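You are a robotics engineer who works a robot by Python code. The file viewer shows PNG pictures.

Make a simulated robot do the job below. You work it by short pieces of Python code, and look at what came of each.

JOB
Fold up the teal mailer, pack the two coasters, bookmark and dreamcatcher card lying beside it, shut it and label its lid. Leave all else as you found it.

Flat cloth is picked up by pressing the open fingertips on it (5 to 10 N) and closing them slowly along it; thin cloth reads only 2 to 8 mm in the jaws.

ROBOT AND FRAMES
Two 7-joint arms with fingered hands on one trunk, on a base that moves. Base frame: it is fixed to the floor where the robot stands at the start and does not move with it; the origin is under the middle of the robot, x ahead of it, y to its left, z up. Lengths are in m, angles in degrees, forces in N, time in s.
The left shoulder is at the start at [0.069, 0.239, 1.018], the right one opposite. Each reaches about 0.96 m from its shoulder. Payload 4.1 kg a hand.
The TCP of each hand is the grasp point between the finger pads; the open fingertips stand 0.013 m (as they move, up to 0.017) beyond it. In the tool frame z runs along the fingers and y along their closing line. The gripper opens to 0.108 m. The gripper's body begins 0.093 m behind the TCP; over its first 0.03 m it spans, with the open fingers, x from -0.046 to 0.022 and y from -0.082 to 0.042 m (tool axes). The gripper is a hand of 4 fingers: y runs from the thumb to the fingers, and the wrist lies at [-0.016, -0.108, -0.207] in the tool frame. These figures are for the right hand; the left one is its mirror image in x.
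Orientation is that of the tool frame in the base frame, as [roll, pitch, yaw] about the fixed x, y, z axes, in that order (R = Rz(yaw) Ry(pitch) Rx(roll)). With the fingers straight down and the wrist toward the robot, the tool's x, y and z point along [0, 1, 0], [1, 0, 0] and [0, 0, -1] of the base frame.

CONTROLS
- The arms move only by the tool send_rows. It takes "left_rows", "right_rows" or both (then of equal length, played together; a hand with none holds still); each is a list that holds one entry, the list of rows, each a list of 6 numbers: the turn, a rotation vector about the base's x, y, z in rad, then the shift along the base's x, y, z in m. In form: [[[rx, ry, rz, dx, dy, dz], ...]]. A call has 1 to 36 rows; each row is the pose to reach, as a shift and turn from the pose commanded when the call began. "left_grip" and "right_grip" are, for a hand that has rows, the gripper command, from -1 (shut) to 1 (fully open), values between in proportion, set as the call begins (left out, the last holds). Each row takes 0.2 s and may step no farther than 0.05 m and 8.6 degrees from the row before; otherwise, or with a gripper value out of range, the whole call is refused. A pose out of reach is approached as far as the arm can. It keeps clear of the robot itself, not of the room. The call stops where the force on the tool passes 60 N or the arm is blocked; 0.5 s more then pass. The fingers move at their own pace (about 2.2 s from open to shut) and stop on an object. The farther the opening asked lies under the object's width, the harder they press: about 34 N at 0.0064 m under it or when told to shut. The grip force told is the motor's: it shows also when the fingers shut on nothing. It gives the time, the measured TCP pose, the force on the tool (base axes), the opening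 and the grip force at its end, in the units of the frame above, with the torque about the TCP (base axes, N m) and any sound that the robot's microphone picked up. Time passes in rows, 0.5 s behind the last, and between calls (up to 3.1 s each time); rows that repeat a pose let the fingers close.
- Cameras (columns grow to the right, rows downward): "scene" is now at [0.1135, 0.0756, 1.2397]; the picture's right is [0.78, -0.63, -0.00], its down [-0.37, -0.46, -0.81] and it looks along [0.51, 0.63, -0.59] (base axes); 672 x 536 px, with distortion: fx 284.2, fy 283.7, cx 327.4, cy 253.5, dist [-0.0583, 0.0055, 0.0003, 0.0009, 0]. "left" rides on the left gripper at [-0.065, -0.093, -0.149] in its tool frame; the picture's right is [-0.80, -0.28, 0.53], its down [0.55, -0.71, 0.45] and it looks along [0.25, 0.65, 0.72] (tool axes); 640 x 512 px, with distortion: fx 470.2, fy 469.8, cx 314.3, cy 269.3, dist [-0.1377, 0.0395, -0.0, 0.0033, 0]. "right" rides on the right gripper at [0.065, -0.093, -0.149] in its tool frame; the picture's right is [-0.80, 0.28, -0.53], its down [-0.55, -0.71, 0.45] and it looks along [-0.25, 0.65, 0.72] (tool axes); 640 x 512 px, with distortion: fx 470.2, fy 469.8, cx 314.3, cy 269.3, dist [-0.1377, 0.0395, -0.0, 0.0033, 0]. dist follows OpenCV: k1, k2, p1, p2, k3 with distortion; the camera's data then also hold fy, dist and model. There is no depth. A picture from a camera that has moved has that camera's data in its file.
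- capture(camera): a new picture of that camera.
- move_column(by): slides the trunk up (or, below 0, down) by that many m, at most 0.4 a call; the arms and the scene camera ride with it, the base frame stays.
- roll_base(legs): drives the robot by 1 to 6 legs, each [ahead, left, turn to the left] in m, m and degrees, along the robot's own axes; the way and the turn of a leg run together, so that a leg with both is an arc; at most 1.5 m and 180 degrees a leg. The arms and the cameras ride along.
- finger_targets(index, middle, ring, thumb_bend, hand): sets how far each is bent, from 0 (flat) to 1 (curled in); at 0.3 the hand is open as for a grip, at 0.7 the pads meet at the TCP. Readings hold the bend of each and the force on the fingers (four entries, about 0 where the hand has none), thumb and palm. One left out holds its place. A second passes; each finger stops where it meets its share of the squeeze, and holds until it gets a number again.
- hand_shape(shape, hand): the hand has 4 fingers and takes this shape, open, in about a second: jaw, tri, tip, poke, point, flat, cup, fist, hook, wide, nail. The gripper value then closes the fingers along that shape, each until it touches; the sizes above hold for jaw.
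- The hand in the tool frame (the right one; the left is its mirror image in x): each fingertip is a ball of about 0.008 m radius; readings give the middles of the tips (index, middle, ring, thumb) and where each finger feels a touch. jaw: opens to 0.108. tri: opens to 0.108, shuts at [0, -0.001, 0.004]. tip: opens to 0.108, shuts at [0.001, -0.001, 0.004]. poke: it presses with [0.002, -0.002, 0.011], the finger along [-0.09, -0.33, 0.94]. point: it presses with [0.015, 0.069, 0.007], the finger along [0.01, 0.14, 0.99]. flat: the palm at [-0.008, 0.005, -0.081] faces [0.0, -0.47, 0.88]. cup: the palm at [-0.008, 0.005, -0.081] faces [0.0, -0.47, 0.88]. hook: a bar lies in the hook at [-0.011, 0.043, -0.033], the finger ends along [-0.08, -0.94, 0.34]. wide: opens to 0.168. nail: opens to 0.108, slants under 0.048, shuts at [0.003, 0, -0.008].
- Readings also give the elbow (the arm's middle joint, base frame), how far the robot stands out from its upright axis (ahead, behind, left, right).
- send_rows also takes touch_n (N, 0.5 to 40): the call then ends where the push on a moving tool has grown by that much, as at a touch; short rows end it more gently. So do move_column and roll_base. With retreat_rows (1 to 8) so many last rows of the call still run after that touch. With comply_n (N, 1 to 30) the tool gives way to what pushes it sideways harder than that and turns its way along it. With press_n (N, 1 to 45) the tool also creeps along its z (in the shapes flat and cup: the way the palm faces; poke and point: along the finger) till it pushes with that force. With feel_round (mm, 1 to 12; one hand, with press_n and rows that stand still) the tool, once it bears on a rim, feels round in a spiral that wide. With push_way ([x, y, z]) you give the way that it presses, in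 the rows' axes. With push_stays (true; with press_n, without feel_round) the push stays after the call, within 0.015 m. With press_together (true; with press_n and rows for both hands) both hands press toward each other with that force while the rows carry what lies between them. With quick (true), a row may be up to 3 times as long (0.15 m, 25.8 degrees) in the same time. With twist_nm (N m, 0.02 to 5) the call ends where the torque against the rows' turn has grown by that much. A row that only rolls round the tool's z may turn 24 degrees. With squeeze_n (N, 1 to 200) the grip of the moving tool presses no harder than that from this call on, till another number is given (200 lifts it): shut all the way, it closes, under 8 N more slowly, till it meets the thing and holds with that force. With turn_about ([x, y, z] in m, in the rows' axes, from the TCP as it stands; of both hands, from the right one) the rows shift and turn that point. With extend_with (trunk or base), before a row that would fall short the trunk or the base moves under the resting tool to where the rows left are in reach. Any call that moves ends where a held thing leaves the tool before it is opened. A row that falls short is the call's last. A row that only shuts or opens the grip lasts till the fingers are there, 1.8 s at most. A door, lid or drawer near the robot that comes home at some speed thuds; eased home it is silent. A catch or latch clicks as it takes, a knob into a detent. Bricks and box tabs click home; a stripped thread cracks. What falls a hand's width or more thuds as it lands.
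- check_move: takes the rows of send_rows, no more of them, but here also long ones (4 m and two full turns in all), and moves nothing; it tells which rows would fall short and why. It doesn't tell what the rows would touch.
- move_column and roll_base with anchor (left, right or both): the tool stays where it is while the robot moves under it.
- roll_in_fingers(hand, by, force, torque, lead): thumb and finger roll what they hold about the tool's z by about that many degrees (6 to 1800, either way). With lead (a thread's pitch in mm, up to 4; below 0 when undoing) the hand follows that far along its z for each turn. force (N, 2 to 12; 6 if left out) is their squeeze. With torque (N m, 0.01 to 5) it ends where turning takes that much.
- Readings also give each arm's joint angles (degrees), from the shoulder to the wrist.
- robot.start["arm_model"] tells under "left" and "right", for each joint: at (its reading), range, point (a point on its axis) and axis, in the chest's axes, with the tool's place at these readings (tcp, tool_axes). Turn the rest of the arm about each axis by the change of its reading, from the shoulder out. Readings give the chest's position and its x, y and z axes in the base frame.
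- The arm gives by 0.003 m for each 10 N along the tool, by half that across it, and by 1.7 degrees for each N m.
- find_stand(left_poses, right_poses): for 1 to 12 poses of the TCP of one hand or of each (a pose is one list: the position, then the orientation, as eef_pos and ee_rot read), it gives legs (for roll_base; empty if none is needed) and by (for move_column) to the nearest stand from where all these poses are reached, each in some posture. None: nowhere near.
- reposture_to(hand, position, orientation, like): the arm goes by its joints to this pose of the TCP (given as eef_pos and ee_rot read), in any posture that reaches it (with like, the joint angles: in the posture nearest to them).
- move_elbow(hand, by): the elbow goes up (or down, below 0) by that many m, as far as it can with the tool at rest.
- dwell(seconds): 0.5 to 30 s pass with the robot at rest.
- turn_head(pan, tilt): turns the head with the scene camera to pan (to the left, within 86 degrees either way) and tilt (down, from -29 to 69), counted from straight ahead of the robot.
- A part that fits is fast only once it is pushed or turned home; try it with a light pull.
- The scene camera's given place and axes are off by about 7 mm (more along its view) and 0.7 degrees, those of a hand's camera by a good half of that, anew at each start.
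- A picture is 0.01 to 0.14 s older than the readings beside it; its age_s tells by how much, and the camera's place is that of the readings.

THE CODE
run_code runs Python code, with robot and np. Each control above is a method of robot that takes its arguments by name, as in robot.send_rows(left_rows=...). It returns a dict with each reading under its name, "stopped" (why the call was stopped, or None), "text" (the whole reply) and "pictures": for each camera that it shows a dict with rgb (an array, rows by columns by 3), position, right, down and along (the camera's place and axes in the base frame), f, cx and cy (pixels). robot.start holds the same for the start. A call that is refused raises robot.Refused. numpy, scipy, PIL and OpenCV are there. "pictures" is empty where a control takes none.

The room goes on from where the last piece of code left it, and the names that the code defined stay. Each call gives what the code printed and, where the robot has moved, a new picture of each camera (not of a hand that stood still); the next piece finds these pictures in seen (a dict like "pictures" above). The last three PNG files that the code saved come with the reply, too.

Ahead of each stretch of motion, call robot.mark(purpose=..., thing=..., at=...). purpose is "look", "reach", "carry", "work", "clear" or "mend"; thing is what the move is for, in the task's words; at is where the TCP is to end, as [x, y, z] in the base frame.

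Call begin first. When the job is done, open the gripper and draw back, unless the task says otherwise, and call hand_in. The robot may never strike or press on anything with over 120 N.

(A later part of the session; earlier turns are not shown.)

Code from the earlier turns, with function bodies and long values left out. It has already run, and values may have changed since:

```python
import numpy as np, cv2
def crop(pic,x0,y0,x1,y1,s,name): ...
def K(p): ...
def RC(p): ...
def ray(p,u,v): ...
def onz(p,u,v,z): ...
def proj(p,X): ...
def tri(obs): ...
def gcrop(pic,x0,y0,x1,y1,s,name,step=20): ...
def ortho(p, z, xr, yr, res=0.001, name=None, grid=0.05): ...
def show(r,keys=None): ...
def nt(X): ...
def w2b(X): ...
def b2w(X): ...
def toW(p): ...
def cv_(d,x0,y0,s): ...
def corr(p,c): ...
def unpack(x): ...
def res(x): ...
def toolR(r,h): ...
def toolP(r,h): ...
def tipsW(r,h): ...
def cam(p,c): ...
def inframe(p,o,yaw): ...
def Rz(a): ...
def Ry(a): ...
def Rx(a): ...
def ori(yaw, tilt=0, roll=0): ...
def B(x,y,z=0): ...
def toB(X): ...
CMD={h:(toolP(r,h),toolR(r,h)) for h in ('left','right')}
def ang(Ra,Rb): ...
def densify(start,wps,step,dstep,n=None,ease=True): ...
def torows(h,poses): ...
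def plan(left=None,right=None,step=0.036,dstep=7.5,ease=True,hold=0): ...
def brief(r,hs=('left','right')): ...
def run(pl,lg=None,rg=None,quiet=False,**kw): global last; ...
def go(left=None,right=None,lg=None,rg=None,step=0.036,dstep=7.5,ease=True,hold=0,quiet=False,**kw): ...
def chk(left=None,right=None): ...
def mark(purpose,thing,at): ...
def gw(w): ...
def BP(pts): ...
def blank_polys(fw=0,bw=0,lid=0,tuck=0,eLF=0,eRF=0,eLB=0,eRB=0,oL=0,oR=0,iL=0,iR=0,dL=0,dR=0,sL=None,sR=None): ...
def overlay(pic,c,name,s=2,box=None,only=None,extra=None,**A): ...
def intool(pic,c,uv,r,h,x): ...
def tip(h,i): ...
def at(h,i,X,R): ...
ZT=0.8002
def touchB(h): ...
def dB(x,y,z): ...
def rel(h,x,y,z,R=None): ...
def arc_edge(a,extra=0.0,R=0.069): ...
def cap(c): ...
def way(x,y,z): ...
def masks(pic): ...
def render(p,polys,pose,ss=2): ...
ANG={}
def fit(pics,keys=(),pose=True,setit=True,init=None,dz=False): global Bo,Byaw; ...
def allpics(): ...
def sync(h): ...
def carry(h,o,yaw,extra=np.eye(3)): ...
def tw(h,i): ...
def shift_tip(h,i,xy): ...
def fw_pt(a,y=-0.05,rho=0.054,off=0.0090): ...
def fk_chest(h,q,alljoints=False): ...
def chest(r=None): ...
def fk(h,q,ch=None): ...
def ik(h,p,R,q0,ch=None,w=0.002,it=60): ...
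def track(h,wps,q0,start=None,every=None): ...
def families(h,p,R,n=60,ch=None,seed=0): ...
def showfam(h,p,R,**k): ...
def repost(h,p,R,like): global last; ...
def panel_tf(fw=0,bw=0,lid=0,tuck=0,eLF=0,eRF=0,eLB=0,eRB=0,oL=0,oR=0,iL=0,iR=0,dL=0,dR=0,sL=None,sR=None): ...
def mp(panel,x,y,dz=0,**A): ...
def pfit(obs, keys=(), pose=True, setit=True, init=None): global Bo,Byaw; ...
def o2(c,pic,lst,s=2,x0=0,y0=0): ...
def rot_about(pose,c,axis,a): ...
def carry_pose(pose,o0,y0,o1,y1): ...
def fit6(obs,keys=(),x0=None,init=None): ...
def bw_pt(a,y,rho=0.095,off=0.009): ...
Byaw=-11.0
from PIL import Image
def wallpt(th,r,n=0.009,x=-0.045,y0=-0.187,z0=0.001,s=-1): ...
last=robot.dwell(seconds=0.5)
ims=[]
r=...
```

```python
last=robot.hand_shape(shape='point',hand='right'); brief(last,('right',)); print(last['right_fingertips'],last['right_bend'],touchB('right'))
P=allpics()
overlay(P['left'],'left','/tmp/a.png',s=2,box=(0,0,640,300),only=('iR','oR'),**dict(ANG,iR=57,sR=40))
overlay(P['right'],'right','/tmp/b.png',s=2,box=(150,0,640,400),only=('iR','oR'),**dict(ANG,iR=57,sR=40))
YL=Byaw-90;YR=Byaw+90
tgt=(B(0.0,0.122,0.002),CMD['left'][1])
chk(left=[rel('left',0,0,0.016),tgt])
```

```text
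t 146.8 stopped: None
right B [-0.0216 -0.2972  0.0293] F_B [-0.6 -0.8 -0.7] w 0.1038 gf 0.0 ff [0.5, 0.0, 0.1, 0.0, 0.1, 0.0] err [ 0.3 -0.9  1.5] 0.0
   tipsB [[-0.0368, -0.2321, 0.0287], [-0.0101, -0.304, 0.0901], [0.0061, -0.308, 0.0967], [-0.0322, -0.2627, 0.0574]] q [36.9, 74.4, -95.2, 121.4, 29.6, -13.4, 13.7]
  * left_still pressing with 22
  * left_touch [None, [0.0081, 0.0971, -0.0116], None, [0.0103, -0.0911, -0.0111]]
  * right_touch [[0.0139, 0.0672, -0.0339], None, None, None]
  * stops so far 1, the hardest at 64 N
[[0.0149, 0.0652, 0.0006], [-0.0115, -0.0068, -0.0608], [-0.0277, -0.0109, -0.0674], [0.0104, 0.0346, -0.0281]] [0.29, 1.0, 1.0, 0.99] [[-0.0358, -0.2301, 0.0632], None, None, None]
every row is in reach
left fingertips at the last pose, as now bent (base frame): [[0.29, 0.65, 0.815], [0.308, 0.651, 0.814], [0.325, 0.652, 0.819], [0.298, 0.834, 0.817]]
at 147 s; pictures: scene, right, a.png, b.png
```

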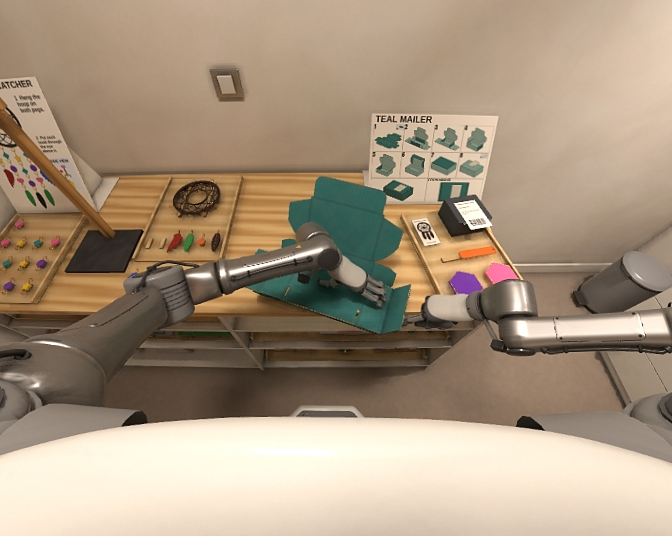

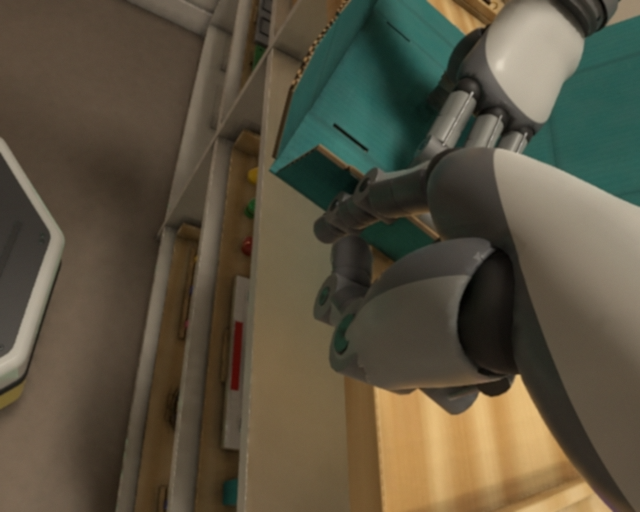

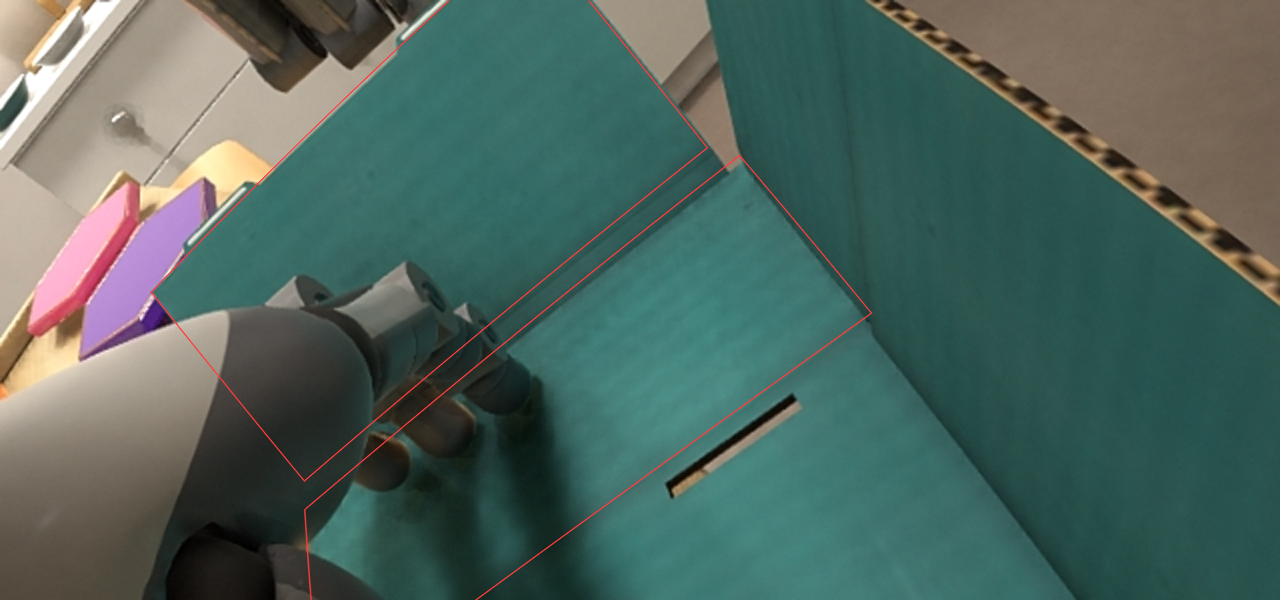

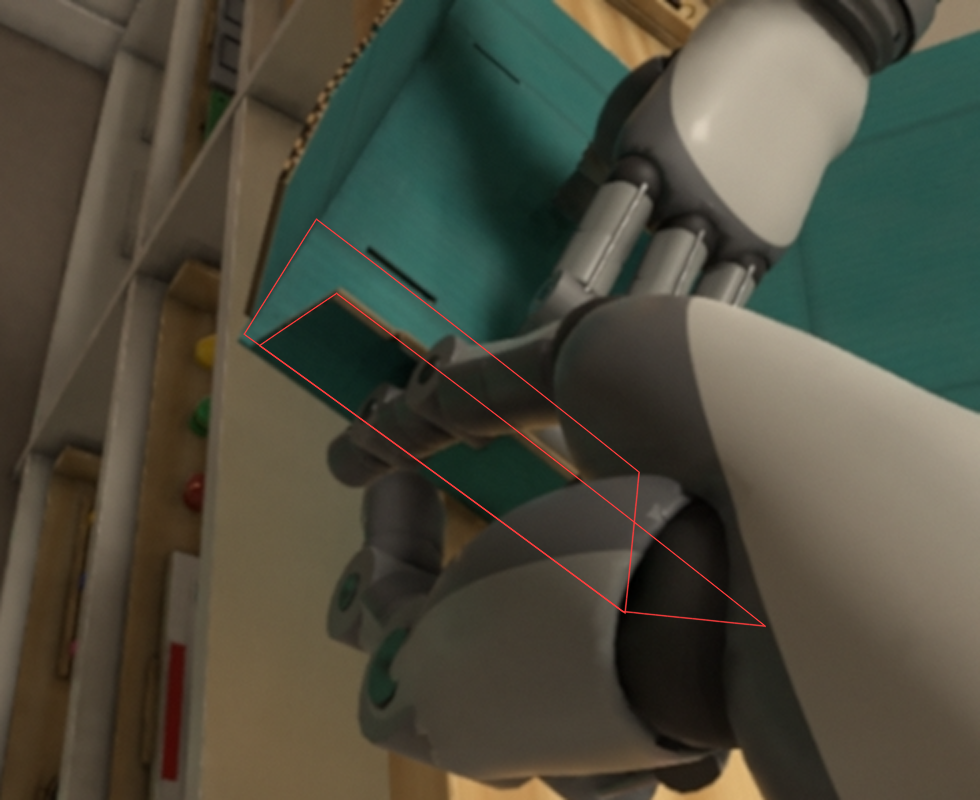

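```python
ANG.update(iR=56,sR=40); sync('left')
Rl=ori(YL,-1.5); Rr_=ori(YR,0)
mark('reach','teal mailer: hold the base down',B(0,0.122,-0.005))
p0=CMD['left'][0]
go(left=[(np.r_[p0[:2],ZT+0.001],None,0.012),(B(0.008,-0.04,0.008),None),(B(0.0,0.10,0.004),Rl),(B(0.0,0.122,-0.005),Rl,0.02)],
   right=[rel('right',0,-0.008,0.002)+(0.003,),at('right',0,B(-0.03,-0.240,0.05),Rr_)],step=0.045,quiet=True)
mark('work','teal mailer: hold the base down',CMD['left'][0])
go(left=[rel('left',0,0,0)],hold=3,press_n=22,push_stays=True,push_way=[0,0,-1],quiet=True)
brief(last); print(touchB('left'))
P=allpics()
overlay(P['left'],'left','/tmp/a.png',s=2,box=(0,0,640,400),**ANG)
overlay(P['right'],'right','/tmp/b.png',s=2,box=(150,0,640,400),**ANG)
```

```text
t 150.5 stopped: None
left B [ 0.0004  0.1241 -0.0084] F_B [-3.   3.5 23. ] w 0.1678 gf 0.1 ff [1.9, 14.4, 0.0, 0.0, 6.6, 0.1] err [-0.1  0.2  4.8] 0.0
   tipsB [[-0.0086, 0.0316, 0.0098], [0.0092, 0.0295, 0.0109], [0.0281, 0.0315, 0.0135], [0.0119, 0.2156, 0.0098]] q [39.6, 36.0, -58.4, 84.5, 87.7, -63.9, -70.6]
right B [-0.0142 -0.3057  0.0512] F_B [ 0.4 -0.8  0. ] w 0.0001 gf 0.2 ff [0.2, 0.0, 0.1, 0.0, 0.0, 0.0] err [ 0.7 -0.8  0.6] 0.3
   tipsB [[-0.0295, -0.2372, 0.0512], [-0.0027, -0.3127, 0.112], [0.0135, -0.3169, 0.1186], [-0.0244, -0.2711, 0.0794]] q [40.3, 77.7, -97.3, 123.9, 32.1, -12.6, 13.3]
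  * left_mean force [-0.97, 1.49, 16.08]
  * left_still pressing with 22
  * left_touch [[-0.008, 0.0925, -0.0127], [0.0128, 0.0978, -0.013], None, [0.0111, -0.0913, -0.011]]
  * right_mean force [0.0, 0.12, 0.18]
  * left joints allow a turn about the tool's z of [150.0, -150.0]
  * stops so far 1, the hardest at 64 N
[[-0.0076, 0.0314, 0.0029], [0.0132, 0.0261, 0.003], None, [0.0116, 0.2152, 0.004]]
at 150 s; pictures: scene, right, left, a.png, b.png
```

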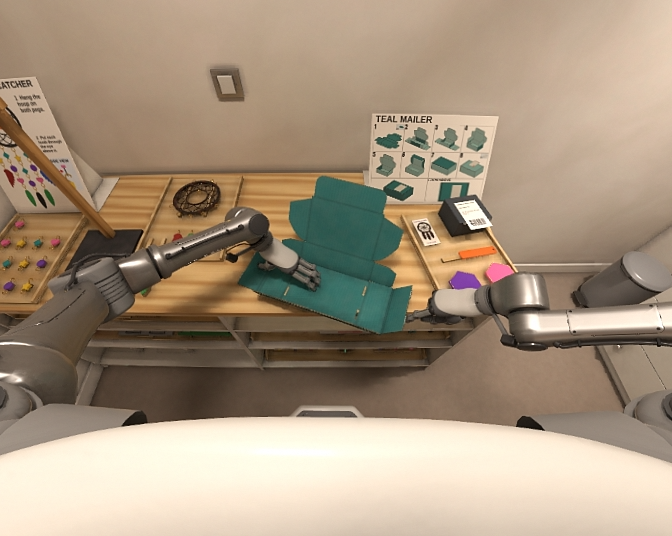

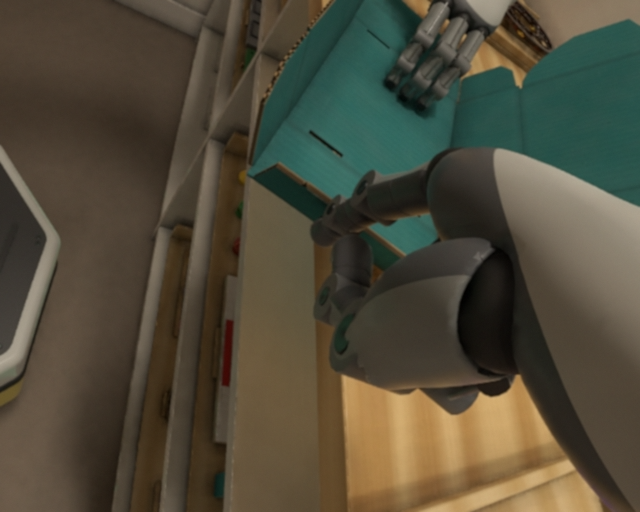

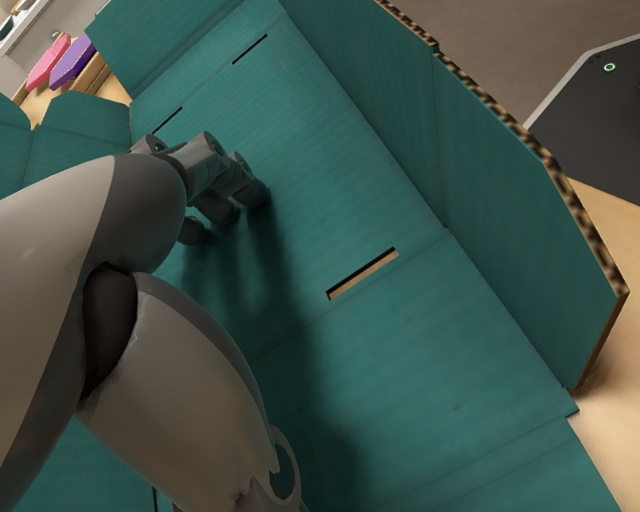

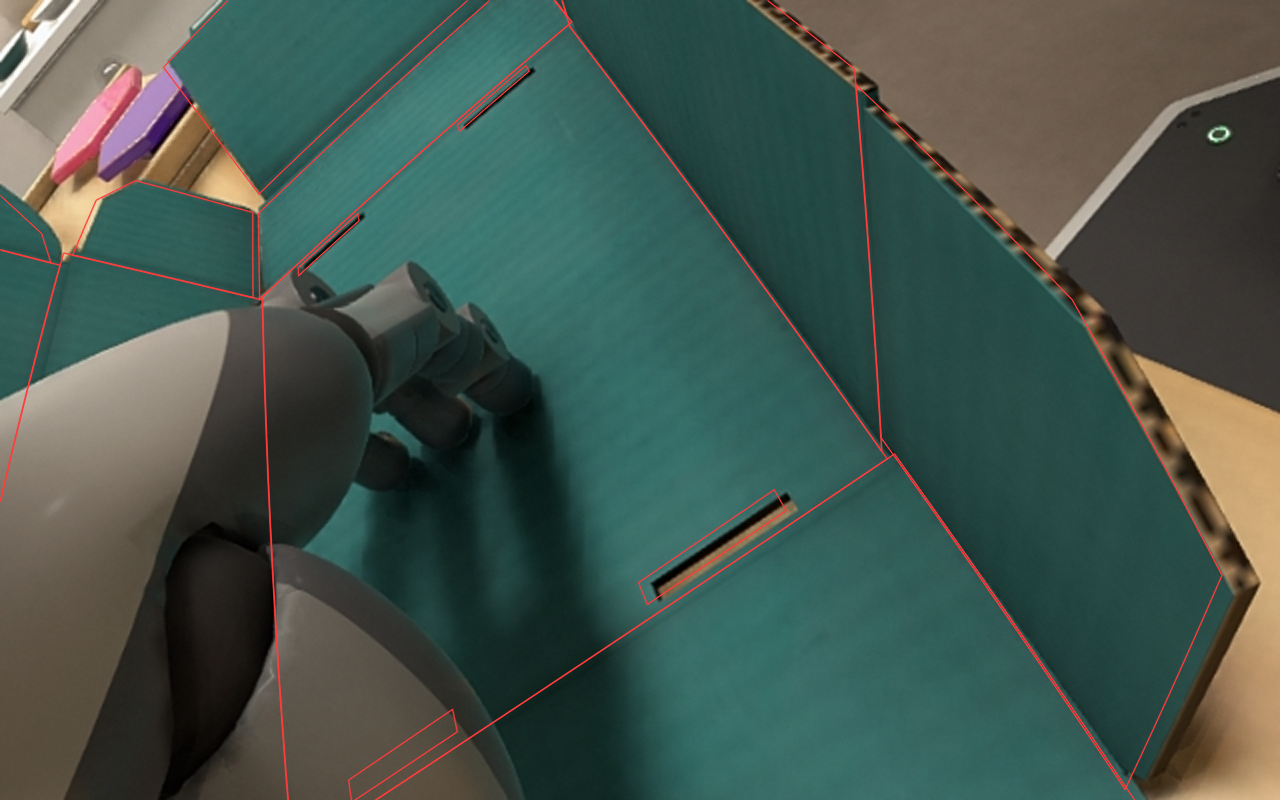

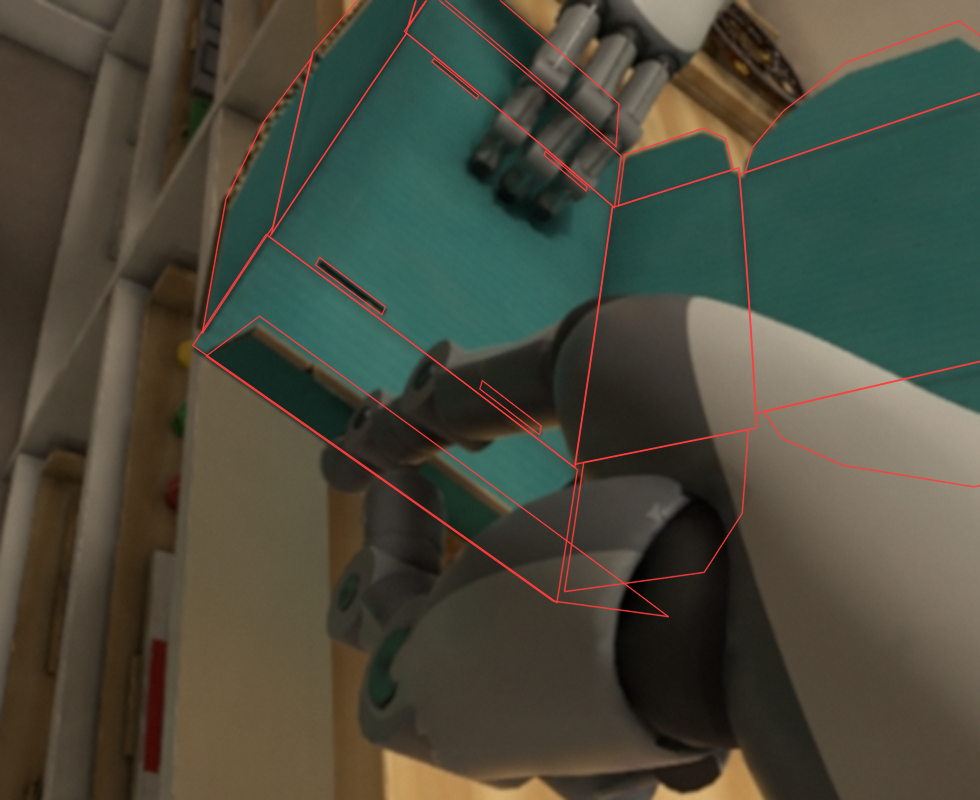

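```python
def wallpt2(th,r,x=-0.02,n=0.009,s=-1):
    t=np.radians(th); a=0.7*t
    return B(x,s*(0.1835+0.0065*np.cos(a)+r*np.cos(t)+n*np.sin(t)),0.001+0.0065*np.sin(a)+r*np.sin(t)-n*np.cos(t))
sync('left')
wps=[at('right',0,B(-0.026,-0.218,0.053),Rr_)]+[at('right',0,wallpt2(th,r,x),Rr_) for th,r,x in [(90,0.046,-0.022),(110,0.042,-0.02),(130,0.04,-0.018),(150,0.041,-0.016),(165,0.042,-0.015)]]
for w in wps: print(toB(w[0]+w[1]@tip('right',0)).round(4))
chk(right=wps); track('right',wps,last['right_joint angles'],start=CMD['right'])
```

```text
[-0.026 -0.218  0.053]
[-0.022  -0.1955  0.0528]
[-0.02   -0.1791  0.0499]
[-0.018  -0.1646  0.0439]
[-0.016  -0.1508  0.0356]
[-0.015  -0.1425  0.0264]
every row is in reach
right fingertips at the last pose, as now bent (base frame): [[0.294, 0.475, 0.828], [0.324, 0.402, 0.889], [0.34, 0.398, 0.896], [0.3, 0.442, 0.856]]
[-0.01  -0.287  0.053] [ 42.  75. -97. 123.  33. -15.  14.] err 0.0000 elbow [ 0.24 -0.14  1.27] wrist [0.39 0.08 1.06]
[-0.006 -0.264  0.053] [ 43.  72. -96. 123.  33. -17.  15.] err 0.0000 elbow [ 0.25 -0.13  1.26] wrist [0.4  0.1  1.06]
[-0.004 -0.248  0.05 ] [ 43.  70. -95. 122.  33. -19.  16.] err 0.0000 elbow [ 0.26 -0.12  1.25] wrist [0.41 0.12 1.06]
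[-0.002 -0.233  0.044] [ 43.  68. -95. 121.  33. -20.  17.] err 0.0000 elbow [ 0.27 -0.11  1.24] wrist [0.41 0.13 1.05]
[-0.    -0.219  0.036] [ 43.  65. -94. 119.  33. -21.  18.] err 0.0000 elbow [ 0.28 -0.1   1.23] wrist [0.42 0.14 1.04]
[ 0.001 -0.211  0.027] [ 43.  63. -94. 117.  33. -21.  18.] err 0.0000 elbow [ 0.28 -0.1   1.22] wrist [0.42 0.15 1.03]
at 150 s; pictures: scene
```

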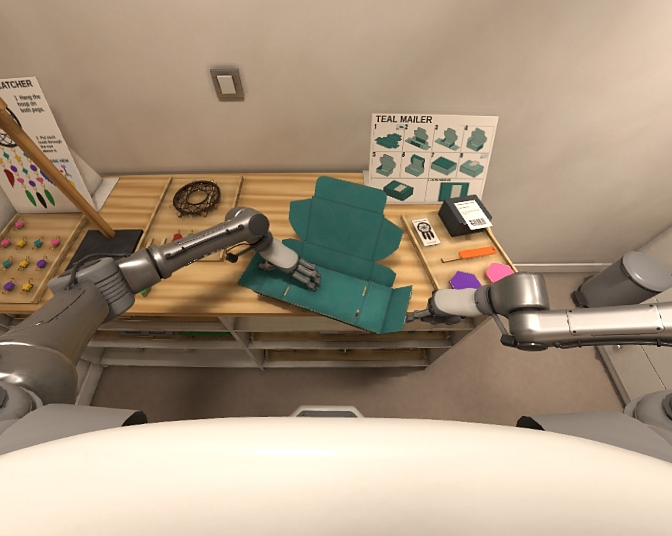

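```python
mark('work','teal mailer: crease the right inner wall',wps[-1][0])
go(right=wps,step=0.014,quiet=True); brief(last); print(touchB('right'))
P=allpics()
overlay(P['left'],'left','/tmp/a.png',s=4,box=(60,0,380,200),only=('iR','oR'),**dict(ANG,iR=165,sR=110))
overlay(P['right'],'right','/tmp/b.png',s=3,box=(150,100,550,400),only=('iR','oR'),**dict(ANG,iR=165,sR=110))
```

```text
t 153.5 stopped: None
left B [-0.0001  0.1217 -0.0081] F_B [-2.7 -1.8 21.8] w 0.1677 gf 0.1 ff [0.0, 16.9, 0.0, 0.1, 5.1, 0.0] err [-1.3 -1.8  5.1] 0.5
   tipsB [[-0.0096, 0.0294, 0.0107], [0.0093, 0.0286, 0.0111], [0.0271, 0.0292, 0.0144], [0.0119, 0.2133, 0.0095]] q [39.6, 36.2, -58.2, 84.9, 88.2, -64.2, -70.7]
right B [ 0.0015 -0.2129  0.0284] F_B [ 0.2 -0.4  0.5] w 0.0001 gf 0.1 ff [1.2, 0.1, 0.0, 0.0, 0.0, 0.0] err [ 0.2 -2.1  1.9] 0.4
   tipsB [[-0.0133, -0.1436, 0.0294], [0.0129, -0.22, 0.0892], [0.0291, -0.2242, 0.0958], [-0.0087, -0.1784, 0.0566]] q [43.3, 64.1, -95.3, 117.9, 30.3, -19.9, 20.5]
  * left_still pressing with 22
  * left_touch [None, [0.0111, 0.0965, -0.0118], None, [0.011, -0.0907, -0.0105]]
  * right_touch [[0.0126, 0.0754, 0.006], None, None, None]
  * right joints allow a turn about the tool's z of [160.0, -30.0]
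  * stops so far 1, the hardest at 64 N
[[-0.0107, -0.1374, 0.0227], None, None, None]
at 154 s; pictures: scene, right, a.png, b.png
```

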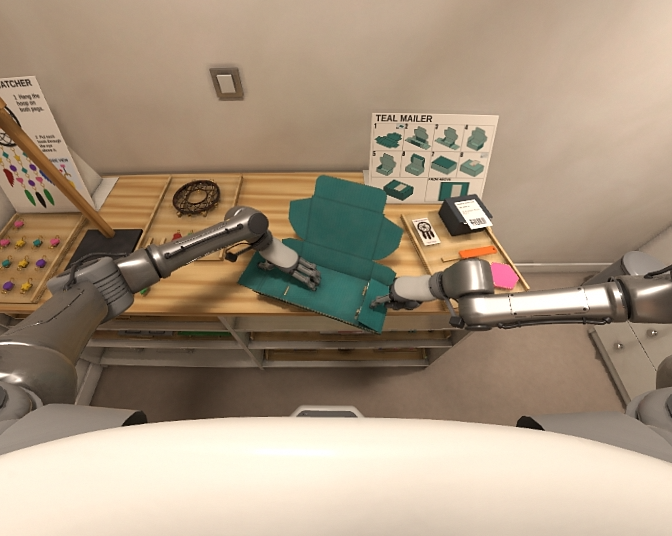

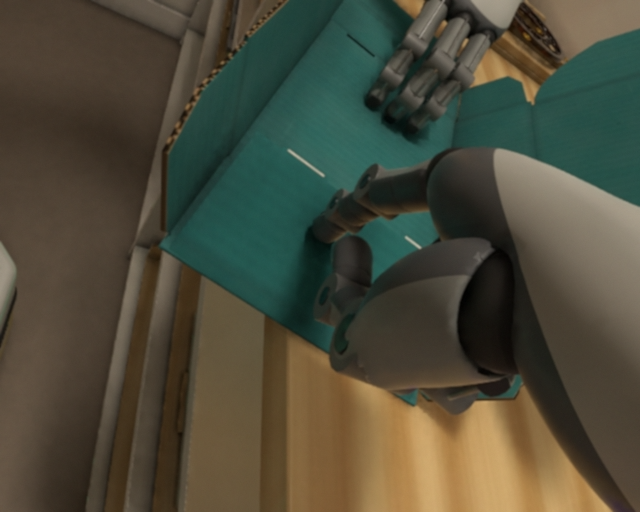

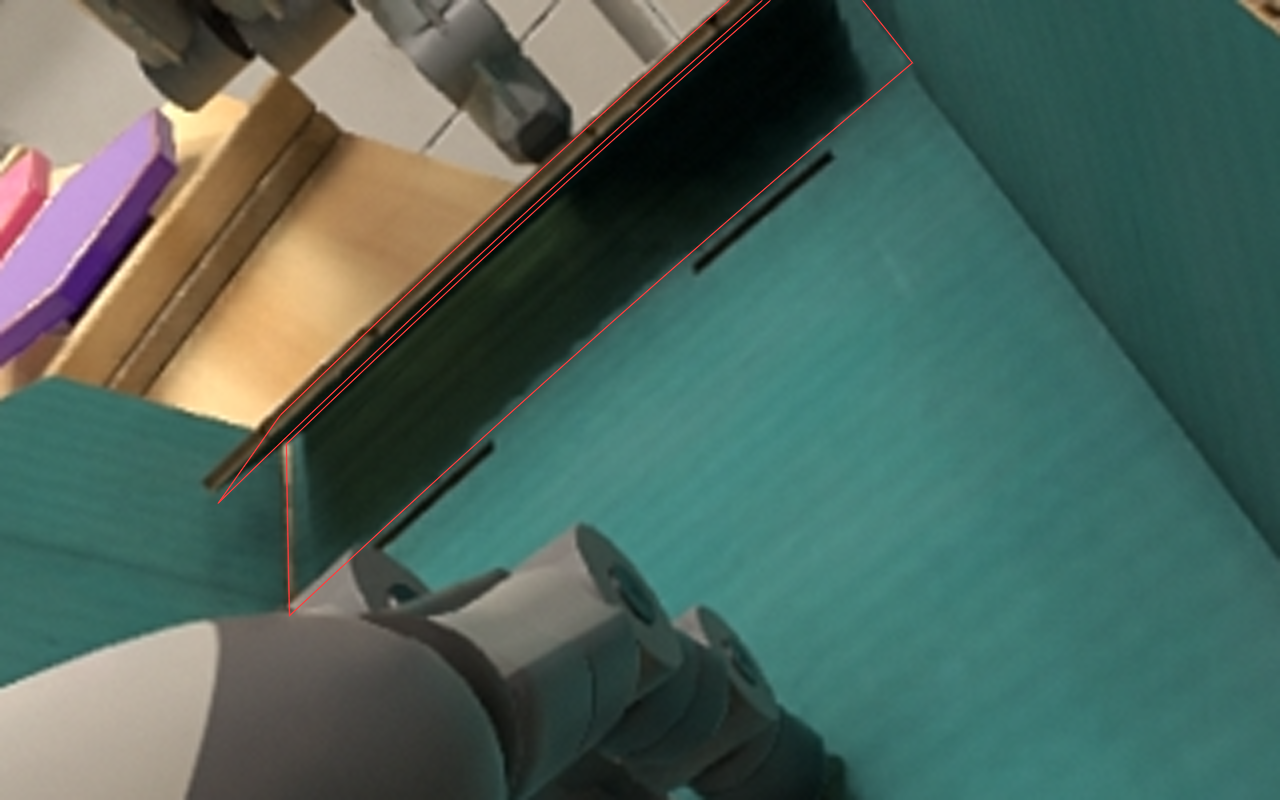

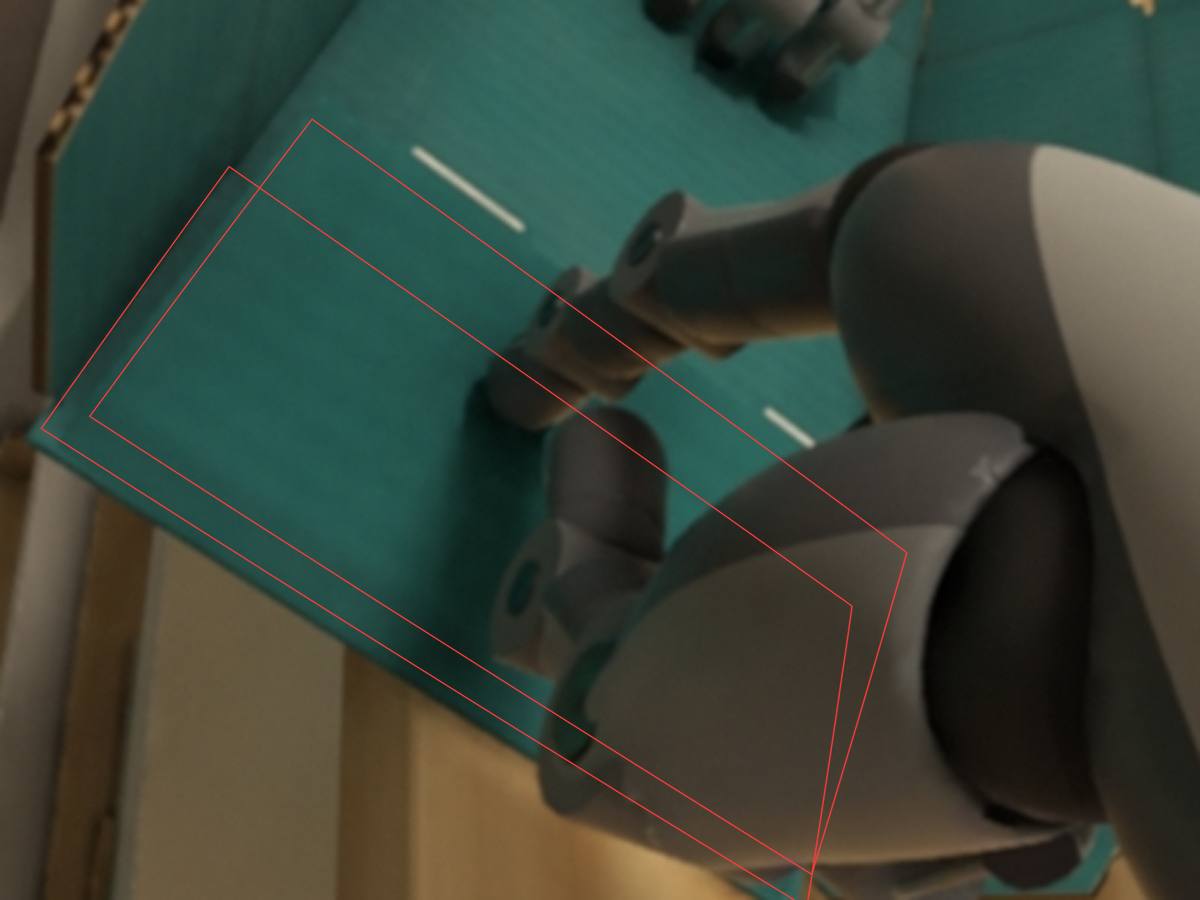

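```python
def chain(pts,n=4):
    out=[]
    for a,b in zip(pts[:-1],pts[1:]):
        for t in np.linspace(0,1,n): out.append(np.array(a)*(1-t)+np.array(b)*t)
    return out
def body():
    S=[]
    for x in (0.006,-0.012,-0.031): S+=chain([(x,0.024,-0.098,0.017),(x,-0.04,-0.145,0.02)],6)
    S+=chain([(-0.014,-0.04,-0.145,0.03),(-0.016,-0.108,-0.207,0.04)],4)
    S+=[np.array((0.065,-0.093,-0.149,0.028))]
    return S
HM={}
HM['point']=np.array(chain([(0.015,0.069,-0.001,0.008),(0.015,0.066,-0.023,0.0095),(0.013,0.058,-0.051,0.0105),(0.011,0.034,-0.0895,0.011)])
  +chain([(-0.009,0.034,-0.092,0.011),(-0.01,0.030,-0.038,0.011),(-0.01,0.002,-0.038,0.01),(-0.011,-0.007,-0.061,0.008)])
  +chain([(-0.028,0.030,-0.096,0.011),(-0.028,0.026,-0.045,0.011),(-0.028,0.0,-0.045,0.01),(-0.028,-0.011,-0.067,0.008)])
  +chain([(0.010,0.035,-0.028,0.008),(0.013,0.008,-0.024,0.011),(0.008,-0.018,-0.04,0.016),(0.0,-0.032,-0.085,0.023)])+body())
def spheres(h,shape,pose):
    S=HM[shape].copy()
    if h=='left': S[:,0]*=-1
    return pose[0]+S[:,:3]@pose[1].T,S[:,3]
def drawS(pic,c,C,r,name,s=2,box=None):
    p=cam(pic,c); im=pic['rgb']; x0,y0,x1,y1=box or (0,0,im.shape[1],im.shape[0])
    im=cv2.resize(np.ascontiguousarray(im[y0:y1,x0:x1]),None,fx=s,fy=s,interpolation=cv2.INTER_CUBIC)
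    cc=(C-p['position'])@RC(p).T
    for X,rr,k in zip(C,r,cc):
        if k[2]<0.06 or np.hypot(k[0],k[1])>1.3*k[2]: continue
        uv=(proj(p,X[None])[0]-[x0,y0]+.5)*s; cv2.circle(im,tuple(int(v) for v in uv),int(rr/k[2]*p['f']*s),(255,255,0),1,cv2.LINE_AA)
    Image.fromarray(im).save(name)
C,r=spheres('right','point',(toolP(last,'right'),toolR(last,'right')))
drawS(P['right'],'right',C[:48],r[:48],'/tmp/a.png',2,(200,100,640,512))
drawS(P['left'],'left',C,r,'/tmp/b.png',4,(0,0,300,120))
drawS(P['scene'],'scene',C,r,'/tmp/c.png',7,(350,250,500,345))
```

```text
at 154 s; pictures: a.png, b.png, c.png
```

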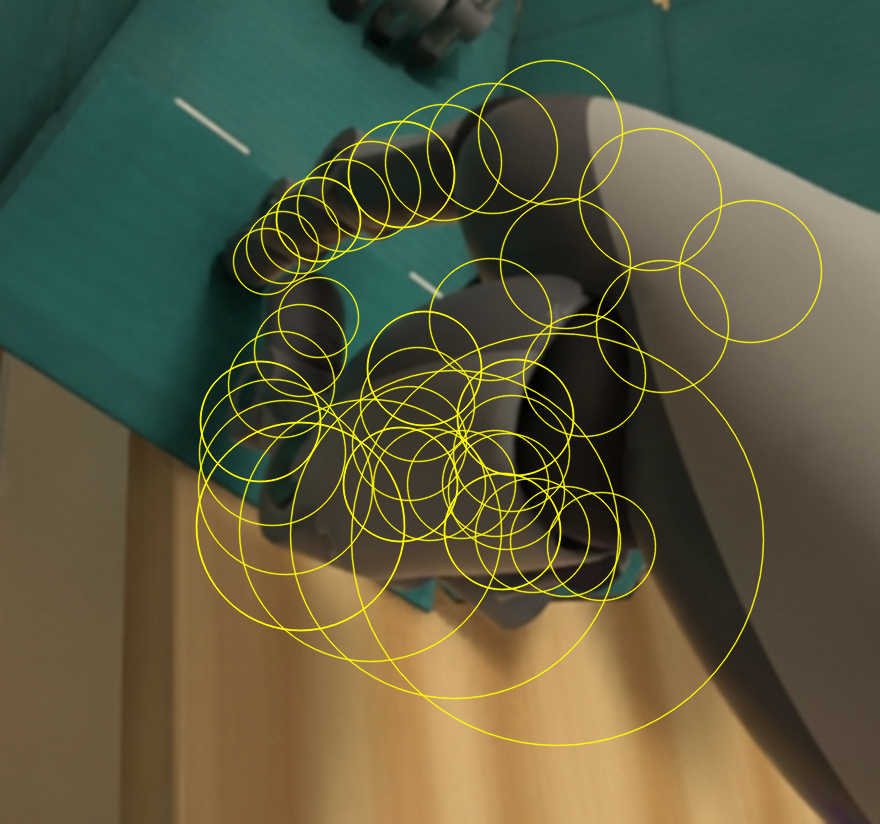

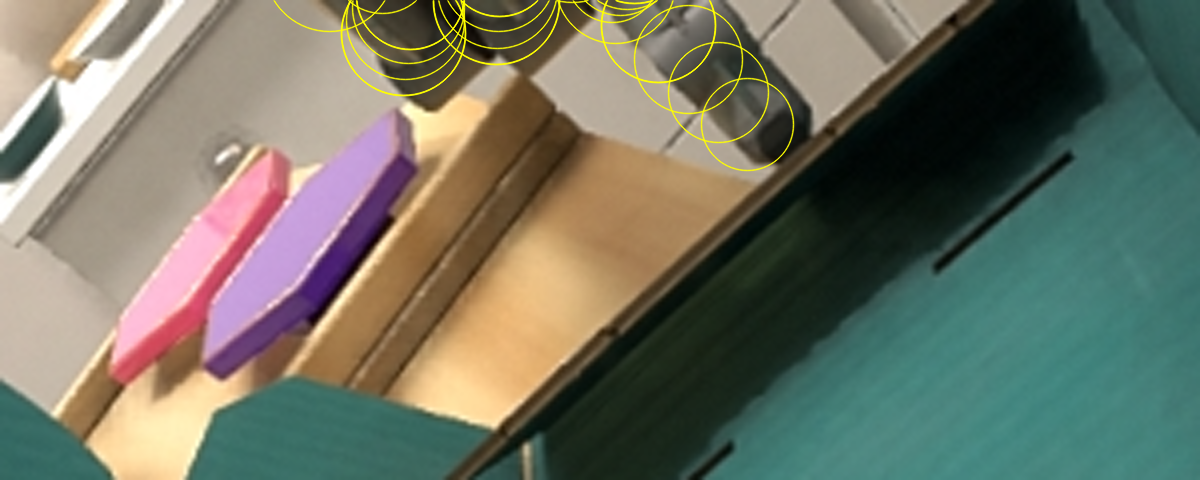

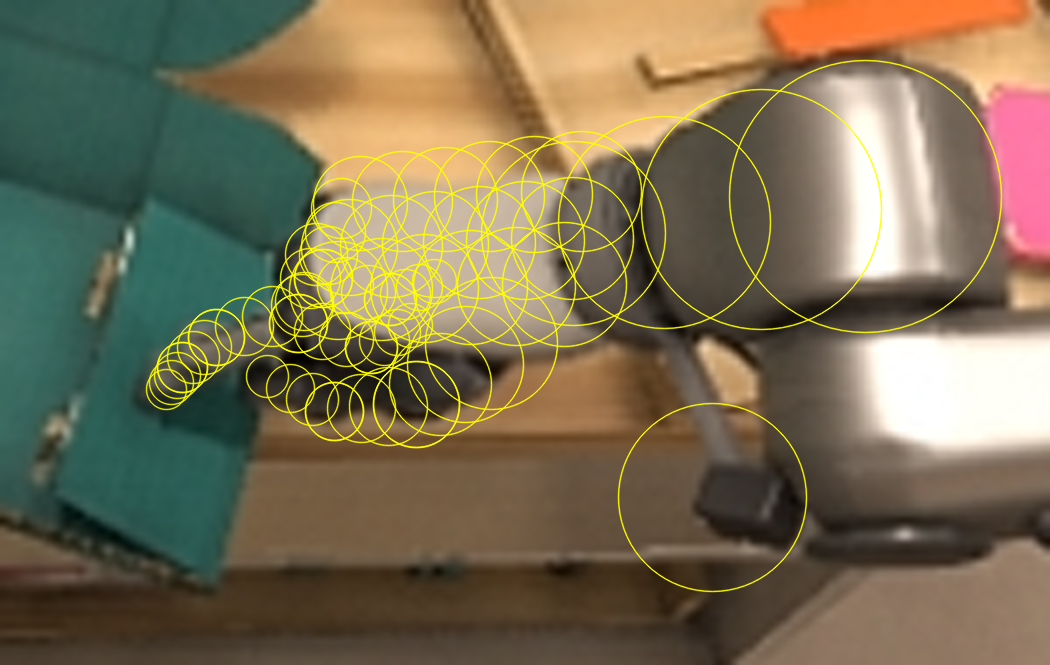

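```python
def pdist(C,poly):
    poly=np.asarray(poly); keep=np.linalg.norm(poly-np.roll(poly,1,0),axis=1)>1e-9; poly=poly[keep]
    n=np.cross(poly-poly.mean(0),np.roll(poly,-1,0)-poly.mean(0)).sum(0); n/=np.linalg.norm(n)
    d=(C-poly[0])@n; ins=np.ones(len(C),bool); best=np.full(len(C),9.)
    for a,b in zip(poly,np.roll(poly,-1,0)):
        ab=b-a; ins&=(np.cross(ab,C-a)@n)>=0
        t=np.clip((C-a)@ab/(ab@ab),0,1); best=np.minimum(best,np.linalg.norm(C-a-np.outer(t,ab),axis=1))
    return np.where(ins,np.abs(d),best)
def clear(h,shape,pose,skip={},only=None,**A):
    a=dict(ANG);a.update(A); C,r=spheres(h,shape,pose); Cb=toB(C); out={}
    for k,pl in blank_polys(**a).items():
        if k.startswith('slot') or (only and k not in only): continue
        d=pdist(Cb,pl)-r-0.001
        if k in skip: d[skip[k]]=9
        i=int(np.argmin(d)); out[k]=(round(float(d[i]),4),i)
    return out
def earpt(side,which,phi,r,e,wall,n=0.009):
    s=1 if side=='L' else -1; g=-1 if which=='F' else 1
    A={('fw' if which=='F' else 'bw'):wall,'e'+side+which:phi}
    return B(*mp('e'+which+side,g*(0.0745+r),s*(0.111+e),-n,**A)),A
t0=np.array([0.015,0.069,-0.001])
def earpath(side,which,r,e,w0):
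    return [earpt(side,which,ph,r,e,w0+dw) for ph,dw in [(-8,0),(0,0),(20,8),(40,10),(60,8),(90,0),(115,-5),(135,-10)]]
res={'F':[],'B':[]}
for which,w0 in (('F',70),('B',63)):
  for dy in (20,45,70,90,110):
    for tl in (0,-12,-24,-36):
      for ro in (-20,0,20):
        R=ori(Byaw+dy,tl,ro)
        for r_,e_ in ((0.052,0.042),(0.044,0.048),(0.036,0.048)):
            m=(9,None)
            for X,A in earpath('R',which,r_,e_,w0):
                ek='e'+which+'R'
                c=clear('right','point',(X-R@t0,R),skip={ek:list(range(8))},only=('iR',ek,'fw','bw','lid','dR'),iR=86,sR=60,**A)
                k=min(c,key=lambda k:c[k][0])
                if c[k][0]<m[0]: m=(c[k][0],k,c[k][1],A['eR'+which])
            res[which].append((m,dy,tl,ro,r_,e_))
for w in res:
    print(w)
    for x in sorted(res[w],key=lambda x:-x[0][0])[:22]: print('  ',x)
```

```text
F
   ((0.0232, 'eFR', 36, 135), 45, -12, -20, 0.052, 0.042)
   ((0.023, 'iR', 15, 40), 20, -24, 0, 0.052, 0.042)
   ((0.0222, 'iR', 38, 40), 70, -24, -20, 0.052, 0.042)
   ((0.0221, 'eFR', 36, -8), 20, -36, 0, 0.052, 0.042)
   ((0.0213, 'eFR', 36, -8), 110, -36, -20, 0.052, 0.042)
   ((0.0208, 'eFR', 36, 115), 20, -12, -20, 0.052, 0.042)
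   ((0.0207, 'eFR', 8, -8), 45, -36, 0, 0.052, 0.042)
   ((0.0202, 'iR', 15, 40), 20, -12, 0, 0.052, 0.042)
   ((0.0202, 'fw', 5, 20), 90, -36, -20, 0.052, 0.042)
   ((0.0199, 'fw', 5, -8), 45, -24, -20, 0.052, 0.042)
   ((0.0196, 'eFR', 36, -8), 110, -36, 0, 0.052, 0.042)
   ((0.0193, 'iR', 15, 20), 45, -24, 0, 0.052, 0.042)
   ((0.0191, 'fw', 5, -8), 20, -24, -20, 0.052, 0.042)
   ((0.0179, 'fw', 5, -8), 70, -36, 0, 0.052, 0.042)
   ((0.0178, 'fw', 38, 135), 20, 0, 0, 0.052, 0.042)
   ((0.0178, 'fw', 38, 135), 45, 0, -20, 0.052, 0.042)
   ((0.0177, 'fw', 5, -8), 90, -36, 0, 0.052, 0.042)
   ((0.0169, 'fw', 5, -8), 20, -36, -20, 0.052, 0.042)
   ((0.0168, 'fw', 5, -8), 70, -36, -20, 0.052, 0.042)
   ((0.0163, 'iR', 15, 40), 45, -12, -20, 0.044, 0.048)
   ((0.0163, 'iR', 38, 40), 70, -24, 0, 0.052, 0.042)
   ((0.0159, 'fw', 38, 115), 20, 0, -20, 0.052, 0.042)
B
   ((0.0056, 'dR', 26, -8), 90, -12, -20, 0.052, 0.042)
   ((0.0036, 'dR', 7, -8), 20, -12, -20, 0.044, 0.048)
   ((0.0035, 'iR', 39, 0), 20, -36, 20, 0.044, 0.048)
   ((0.0018, 'iR', 38, 20), 70, -12, -20, 0.052, 0.042)
   ((0.0018, 'dR', 26, -8), 70, -24, -20, 0.052, 0.042)
   ((0.0017, 'iR', 39, -8), 20, -24, 20, 0.052, 0.042)
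   ((0.0017, 'iR', 38, 60), 110, 0, -20, 0.052, 0.042)
   ((0.0011, 'dR', 7, -8), 20, -12, 0, 0.052, 0.042)
   ((0.0011, 'iR', 41, -8), 20, -24, 0, 0.036, 0.048)
   ((0.001, 'iR', 19, -8), 20, -12, -20, 0.036, 0.048)
   ((0.0009, 'iR', 38, 60), 90, 0, 0, 0.052, 0.042)
   ((0.0008, 'dR', 26, -8), 90, -24, -20, 0.044, 0.048)
   ((0.0006, 'iR', 43, 0), 20, 0, -20, 0.052, 0.042)
   ((0.0006, 'iR', 37, 20), 45, -24, 20, 0.044, 0.048)
   ((0.0006, 'iR', 37, 40), 110, -12, -20, 0.044, 0.048)
   ((0.0001, 'iR', 37, 20), 45, -12, 20, 0.052, 0.042)
   ((-0.0001, 'dR', 10, -8), 70, -12, 20, 0.052, 0.042)
   ((-0.0002, 'dR', 10, 40), 20, -36, 20, 0.052, 0.042)
   ((-0.0004, 'iR', 39, 0), 45, -24, -20, 0.044, 0.048)
   ((-0.0006, 'dR', 7, -8), 70, -12, 0, 0.052, 0.042)
   ((-0.0007, 'dR', 9, -8), 20, -24, -20, 0.036, 0.048)
   ((-0.0009, 'iR', 37, 40), 90, 0, -20, 0.052, 0.042)
at 154 s; pictures: none, as the robot has not moved
```

```python
def P0(X,R): return (np.asarray(X)-R@t0,R)
RF=ori(YR-10,-28,-5)
rel_=[P0(B(-0.015,-0.152,0.042),Rr_),P0(B(-0.018,-0.168,0.058),ori(YR,-4,0)),P0(B(-0.024,-0.178,0.076),ori(YR,-10,0)),P0(B(-0.045,-0.172,0.097),ori(YR-5,-18,-3)),P0(B(-0.095,-0.158,0.088),RF),P0(B(-0.113,-0.154,0.066),RF)]
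fe=[P0(X,RF) for X,A in earpath('R','F',0.048,0.045,70)]
for (X,A),w in zip(earpath('R','F',0.048,0.045,70),fe):
    c=clear('right','point',w,skip={'eFR':list(range(8))},iR=86,sR=60,**A); k=min(c,key=lambda k:c[k][0]); print(toB(X).round(3),k,c[k])
q=track('right',rel_+fe,last['right_joint angles'],start=CMD['right'])
RBs=[ori(YR,t,ro) for t,ro in [(-12,-22),(-13,-22),(-17,-22),(-24,-20),(-28,-16),(-28,-12),(-28,-10),(-28,-10)]]
be=[P0(X,R) for (X,A),R in zip(earpath('R','B',0.05,0.044,63),RBs)]
for (X,A),w in zip(earpath('R','B',0.05,0.044,63),be):
    c=clear('right','point',w,skip={'eBR':list(range(8))},iR=86,sR=60,eRF=72,**A); k=min(c,key=lambda k:c[k][0]); print(toB(X).round(3),k,c[k])
track('right',be,q,start=fe[-1])
chk(right=rel_+fe)
```

```text
[-0.105 -0.154  0.041] eFR (0.0183, 8)
[-0.099 -0.156  0.044] iR (0.0187, 15)
[-0.078 -0.156  0.05 ] iR (0.0155, 37)
[-0.061 -0.151  0.053] iR (0.0149, 38)
[-0.051 -0.141  0.056] iR (0.0201, 39)
[-0.049 -0.12   0.062] eFR (0.024, 8)
[-0.054 -0.1    0.064] eFR (0.026, 8)
[-0.065 -0.086  0.062] eFR (0.0286, 8)
[ 0.    -0.221  0.041] [ 45.  66. -96. 120.  31. -20.  20.] err 0.0000 elbow [ 0.28 -0.11  1.24] wrist [0.42 0.14 1.05]
[-0.003 -0.237  0.062] [ 49.  69. -99. 125.  34. -25.  20.] err 0.0000 elbow [ 0.29 -0.11  1.26] wrist [0.42 0.14 1.08]
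[-0.009 -0.246  0.087] [  55.   70. -101.  130.   38.  -33.   21.] err 0.0000 elbow [ 0.3  -0.11  1.29] wrist [0.42 0.16 1.11]
[-0.037 -0.239  0.118] [  56.   67. -100.  139.   34.  -52.   34.] err 0.0000 elbow [ 0.32 -0.1   1.28] wrist [0.39 0.21 1.15]
[-0.094 -0.221  0.121] [  57.   55. -101.  143.   35.  -74.   49.] err 0.0000 elbow [ 0.36 -0.05  1.24] wrist [0.35 0.28 1.15]
[-0.112 -0.217  0.099] [  54.   52. -103.  142.   30.  -76.   51.] err 0.0000 elbow [ 0.36 -0.04  1.22] wrist [0.33 0.29 1.13]
[-0.104 -0.217  0.074] [  53.   51. -103.  138.   29.  -73.   49.] err 0.0000 elbow [ 0.35 -0.04  1.21] wrist [0.34 0.29 1.11]
[-0.098 -0.219  0.076] [  53.   52. -103.  138.   29.  -72.   48.] err 0.0001 elbow [ 0.35 -0.04  1.21] wrist [0.35 0.29 1.11]
[-0.076 -0.219  0.083] [  55.   54. -102.  136.   33.  -70.   46.] err 0.0000 elbow [ 0.36 -0.04  1.23] wrist [0.37 0.28 1.12]
[-0.06  -0.214  0.085] [  57.   54. -101.  135.   35.  -68.   45.] err 0.0000 elbow [ 0.36 -0.04  1.23] wrist [0.38 0.28 1.12]
[-0.049 -0.204  0.088] [  58.   53. -100.  133.   38.  -68.   44.] err 0.0000 elbow [ 0.37 -0.03  1.24] wrist [0.4  0.29 1.12]
[-0.047 -0.183  0.095] [ 60.  50. -99. 132.  40. -69.  45.] err 0.0000 elbow [ 0.38 -0.02  1.24] wrist [0.41 0.31 1.13]
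[-0.053 -0.163  0.097] [ 61.  47. -99. 131.  41. -70.  46.] err 0.0000 elbow [ 0.4  -0.    1.23] wrist [0.41 0.33 1.13]
[-0.064 -0.148  0.095] [ 61.  44. -99. 131.  41. -72.  48.] err 0.0000 elbow [0.4  0.01 1.22] wrist [0.4  0.34 1.13]
[ 0.111 -0.153  0.039] dR (0.0088, 26)
[ 0.105 -0.155  0.042] dR (0.0118, 26)
[ 0.085 -0.155  0.051] iR (0.0048, 37)
[ 0.069 -0.15   0.056] dR (0.0121, 27)
[ 0.059 -0.141  0.06 ] dR (0.0184, 27)
[ 0.058 -0.12   0.066] eBR (0.0249, 8)
[ 0.064 -0.101  0.067] eBR (0.0266, 8)
[ 0.075 -0.086  0.064] bw (0.0285, 0)
[ 0.119 -0.221  0.057] [ 52.  62. -98. 113.  15. -37.  28.] err 0.0000 elbow [ 0.32 -0.08  1.24] wrist [0.47 0.17 1.07]
[ 0.114 -0.222  0.061] [ 52.  62. -98. 115.  15. -39.  28.] err 0.0001 elbow [ 0.32 -0.08  1.24] wrist [0.46 0.18 1.08]
[ 0.091 -0.222  0.074] [ 54.  61. -99. 120.  17. -48.  30.] err 0.0000 elbow [ 0.33 -0.08  1.25] wrist [0.45 0.2  1.09]
[ 0.073 -0.214  0.086] [  59.   57. -101.  123.   25.  -58.   30.] err 0.0000 elbow [ 0.36 -0.05  1.26] wrist [0.45 0.24 1.11]
[ 0.065 -0.202  0.094] [  64.   54. -102.  123.   36.  -61.   29.] err 0.0000 elbow [ 0.38 -0.03  1.27] wrist [0.46 0.26 1.12]
[ 0.066 -0.181  0.1  ] [  66.   52. -101.  121.   44.  -59.   27.] err 0.0000 elbow [ 0.4  -0.02  1.28] wrist [0.49 0.28 1.13]
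[ 0.073 -0.162  0.101] [  68.   50. -100.  118.   49.  -58.   24.] err 0.0000 elbow [ 0.41 -0.    1.28] wrist [0.51 0.29 1.13]
[ 0.084 -0.148  0.098] [  69.   48. -100.  114.   51.  -58.   23.] err 0.0000 elbow [0.42 0.01 1.28] wrist [0.52 0.3  1.13]
every row is in reach
right fingertips at the last pose, as now bent (base frame): [[0.24, 0.53, 0.863], [0.253, 0.489, 0.954], [0.268, 0.487, 0.963], [0.238, 0.512, 0.904]]
at 154 s; pictures: scene
```

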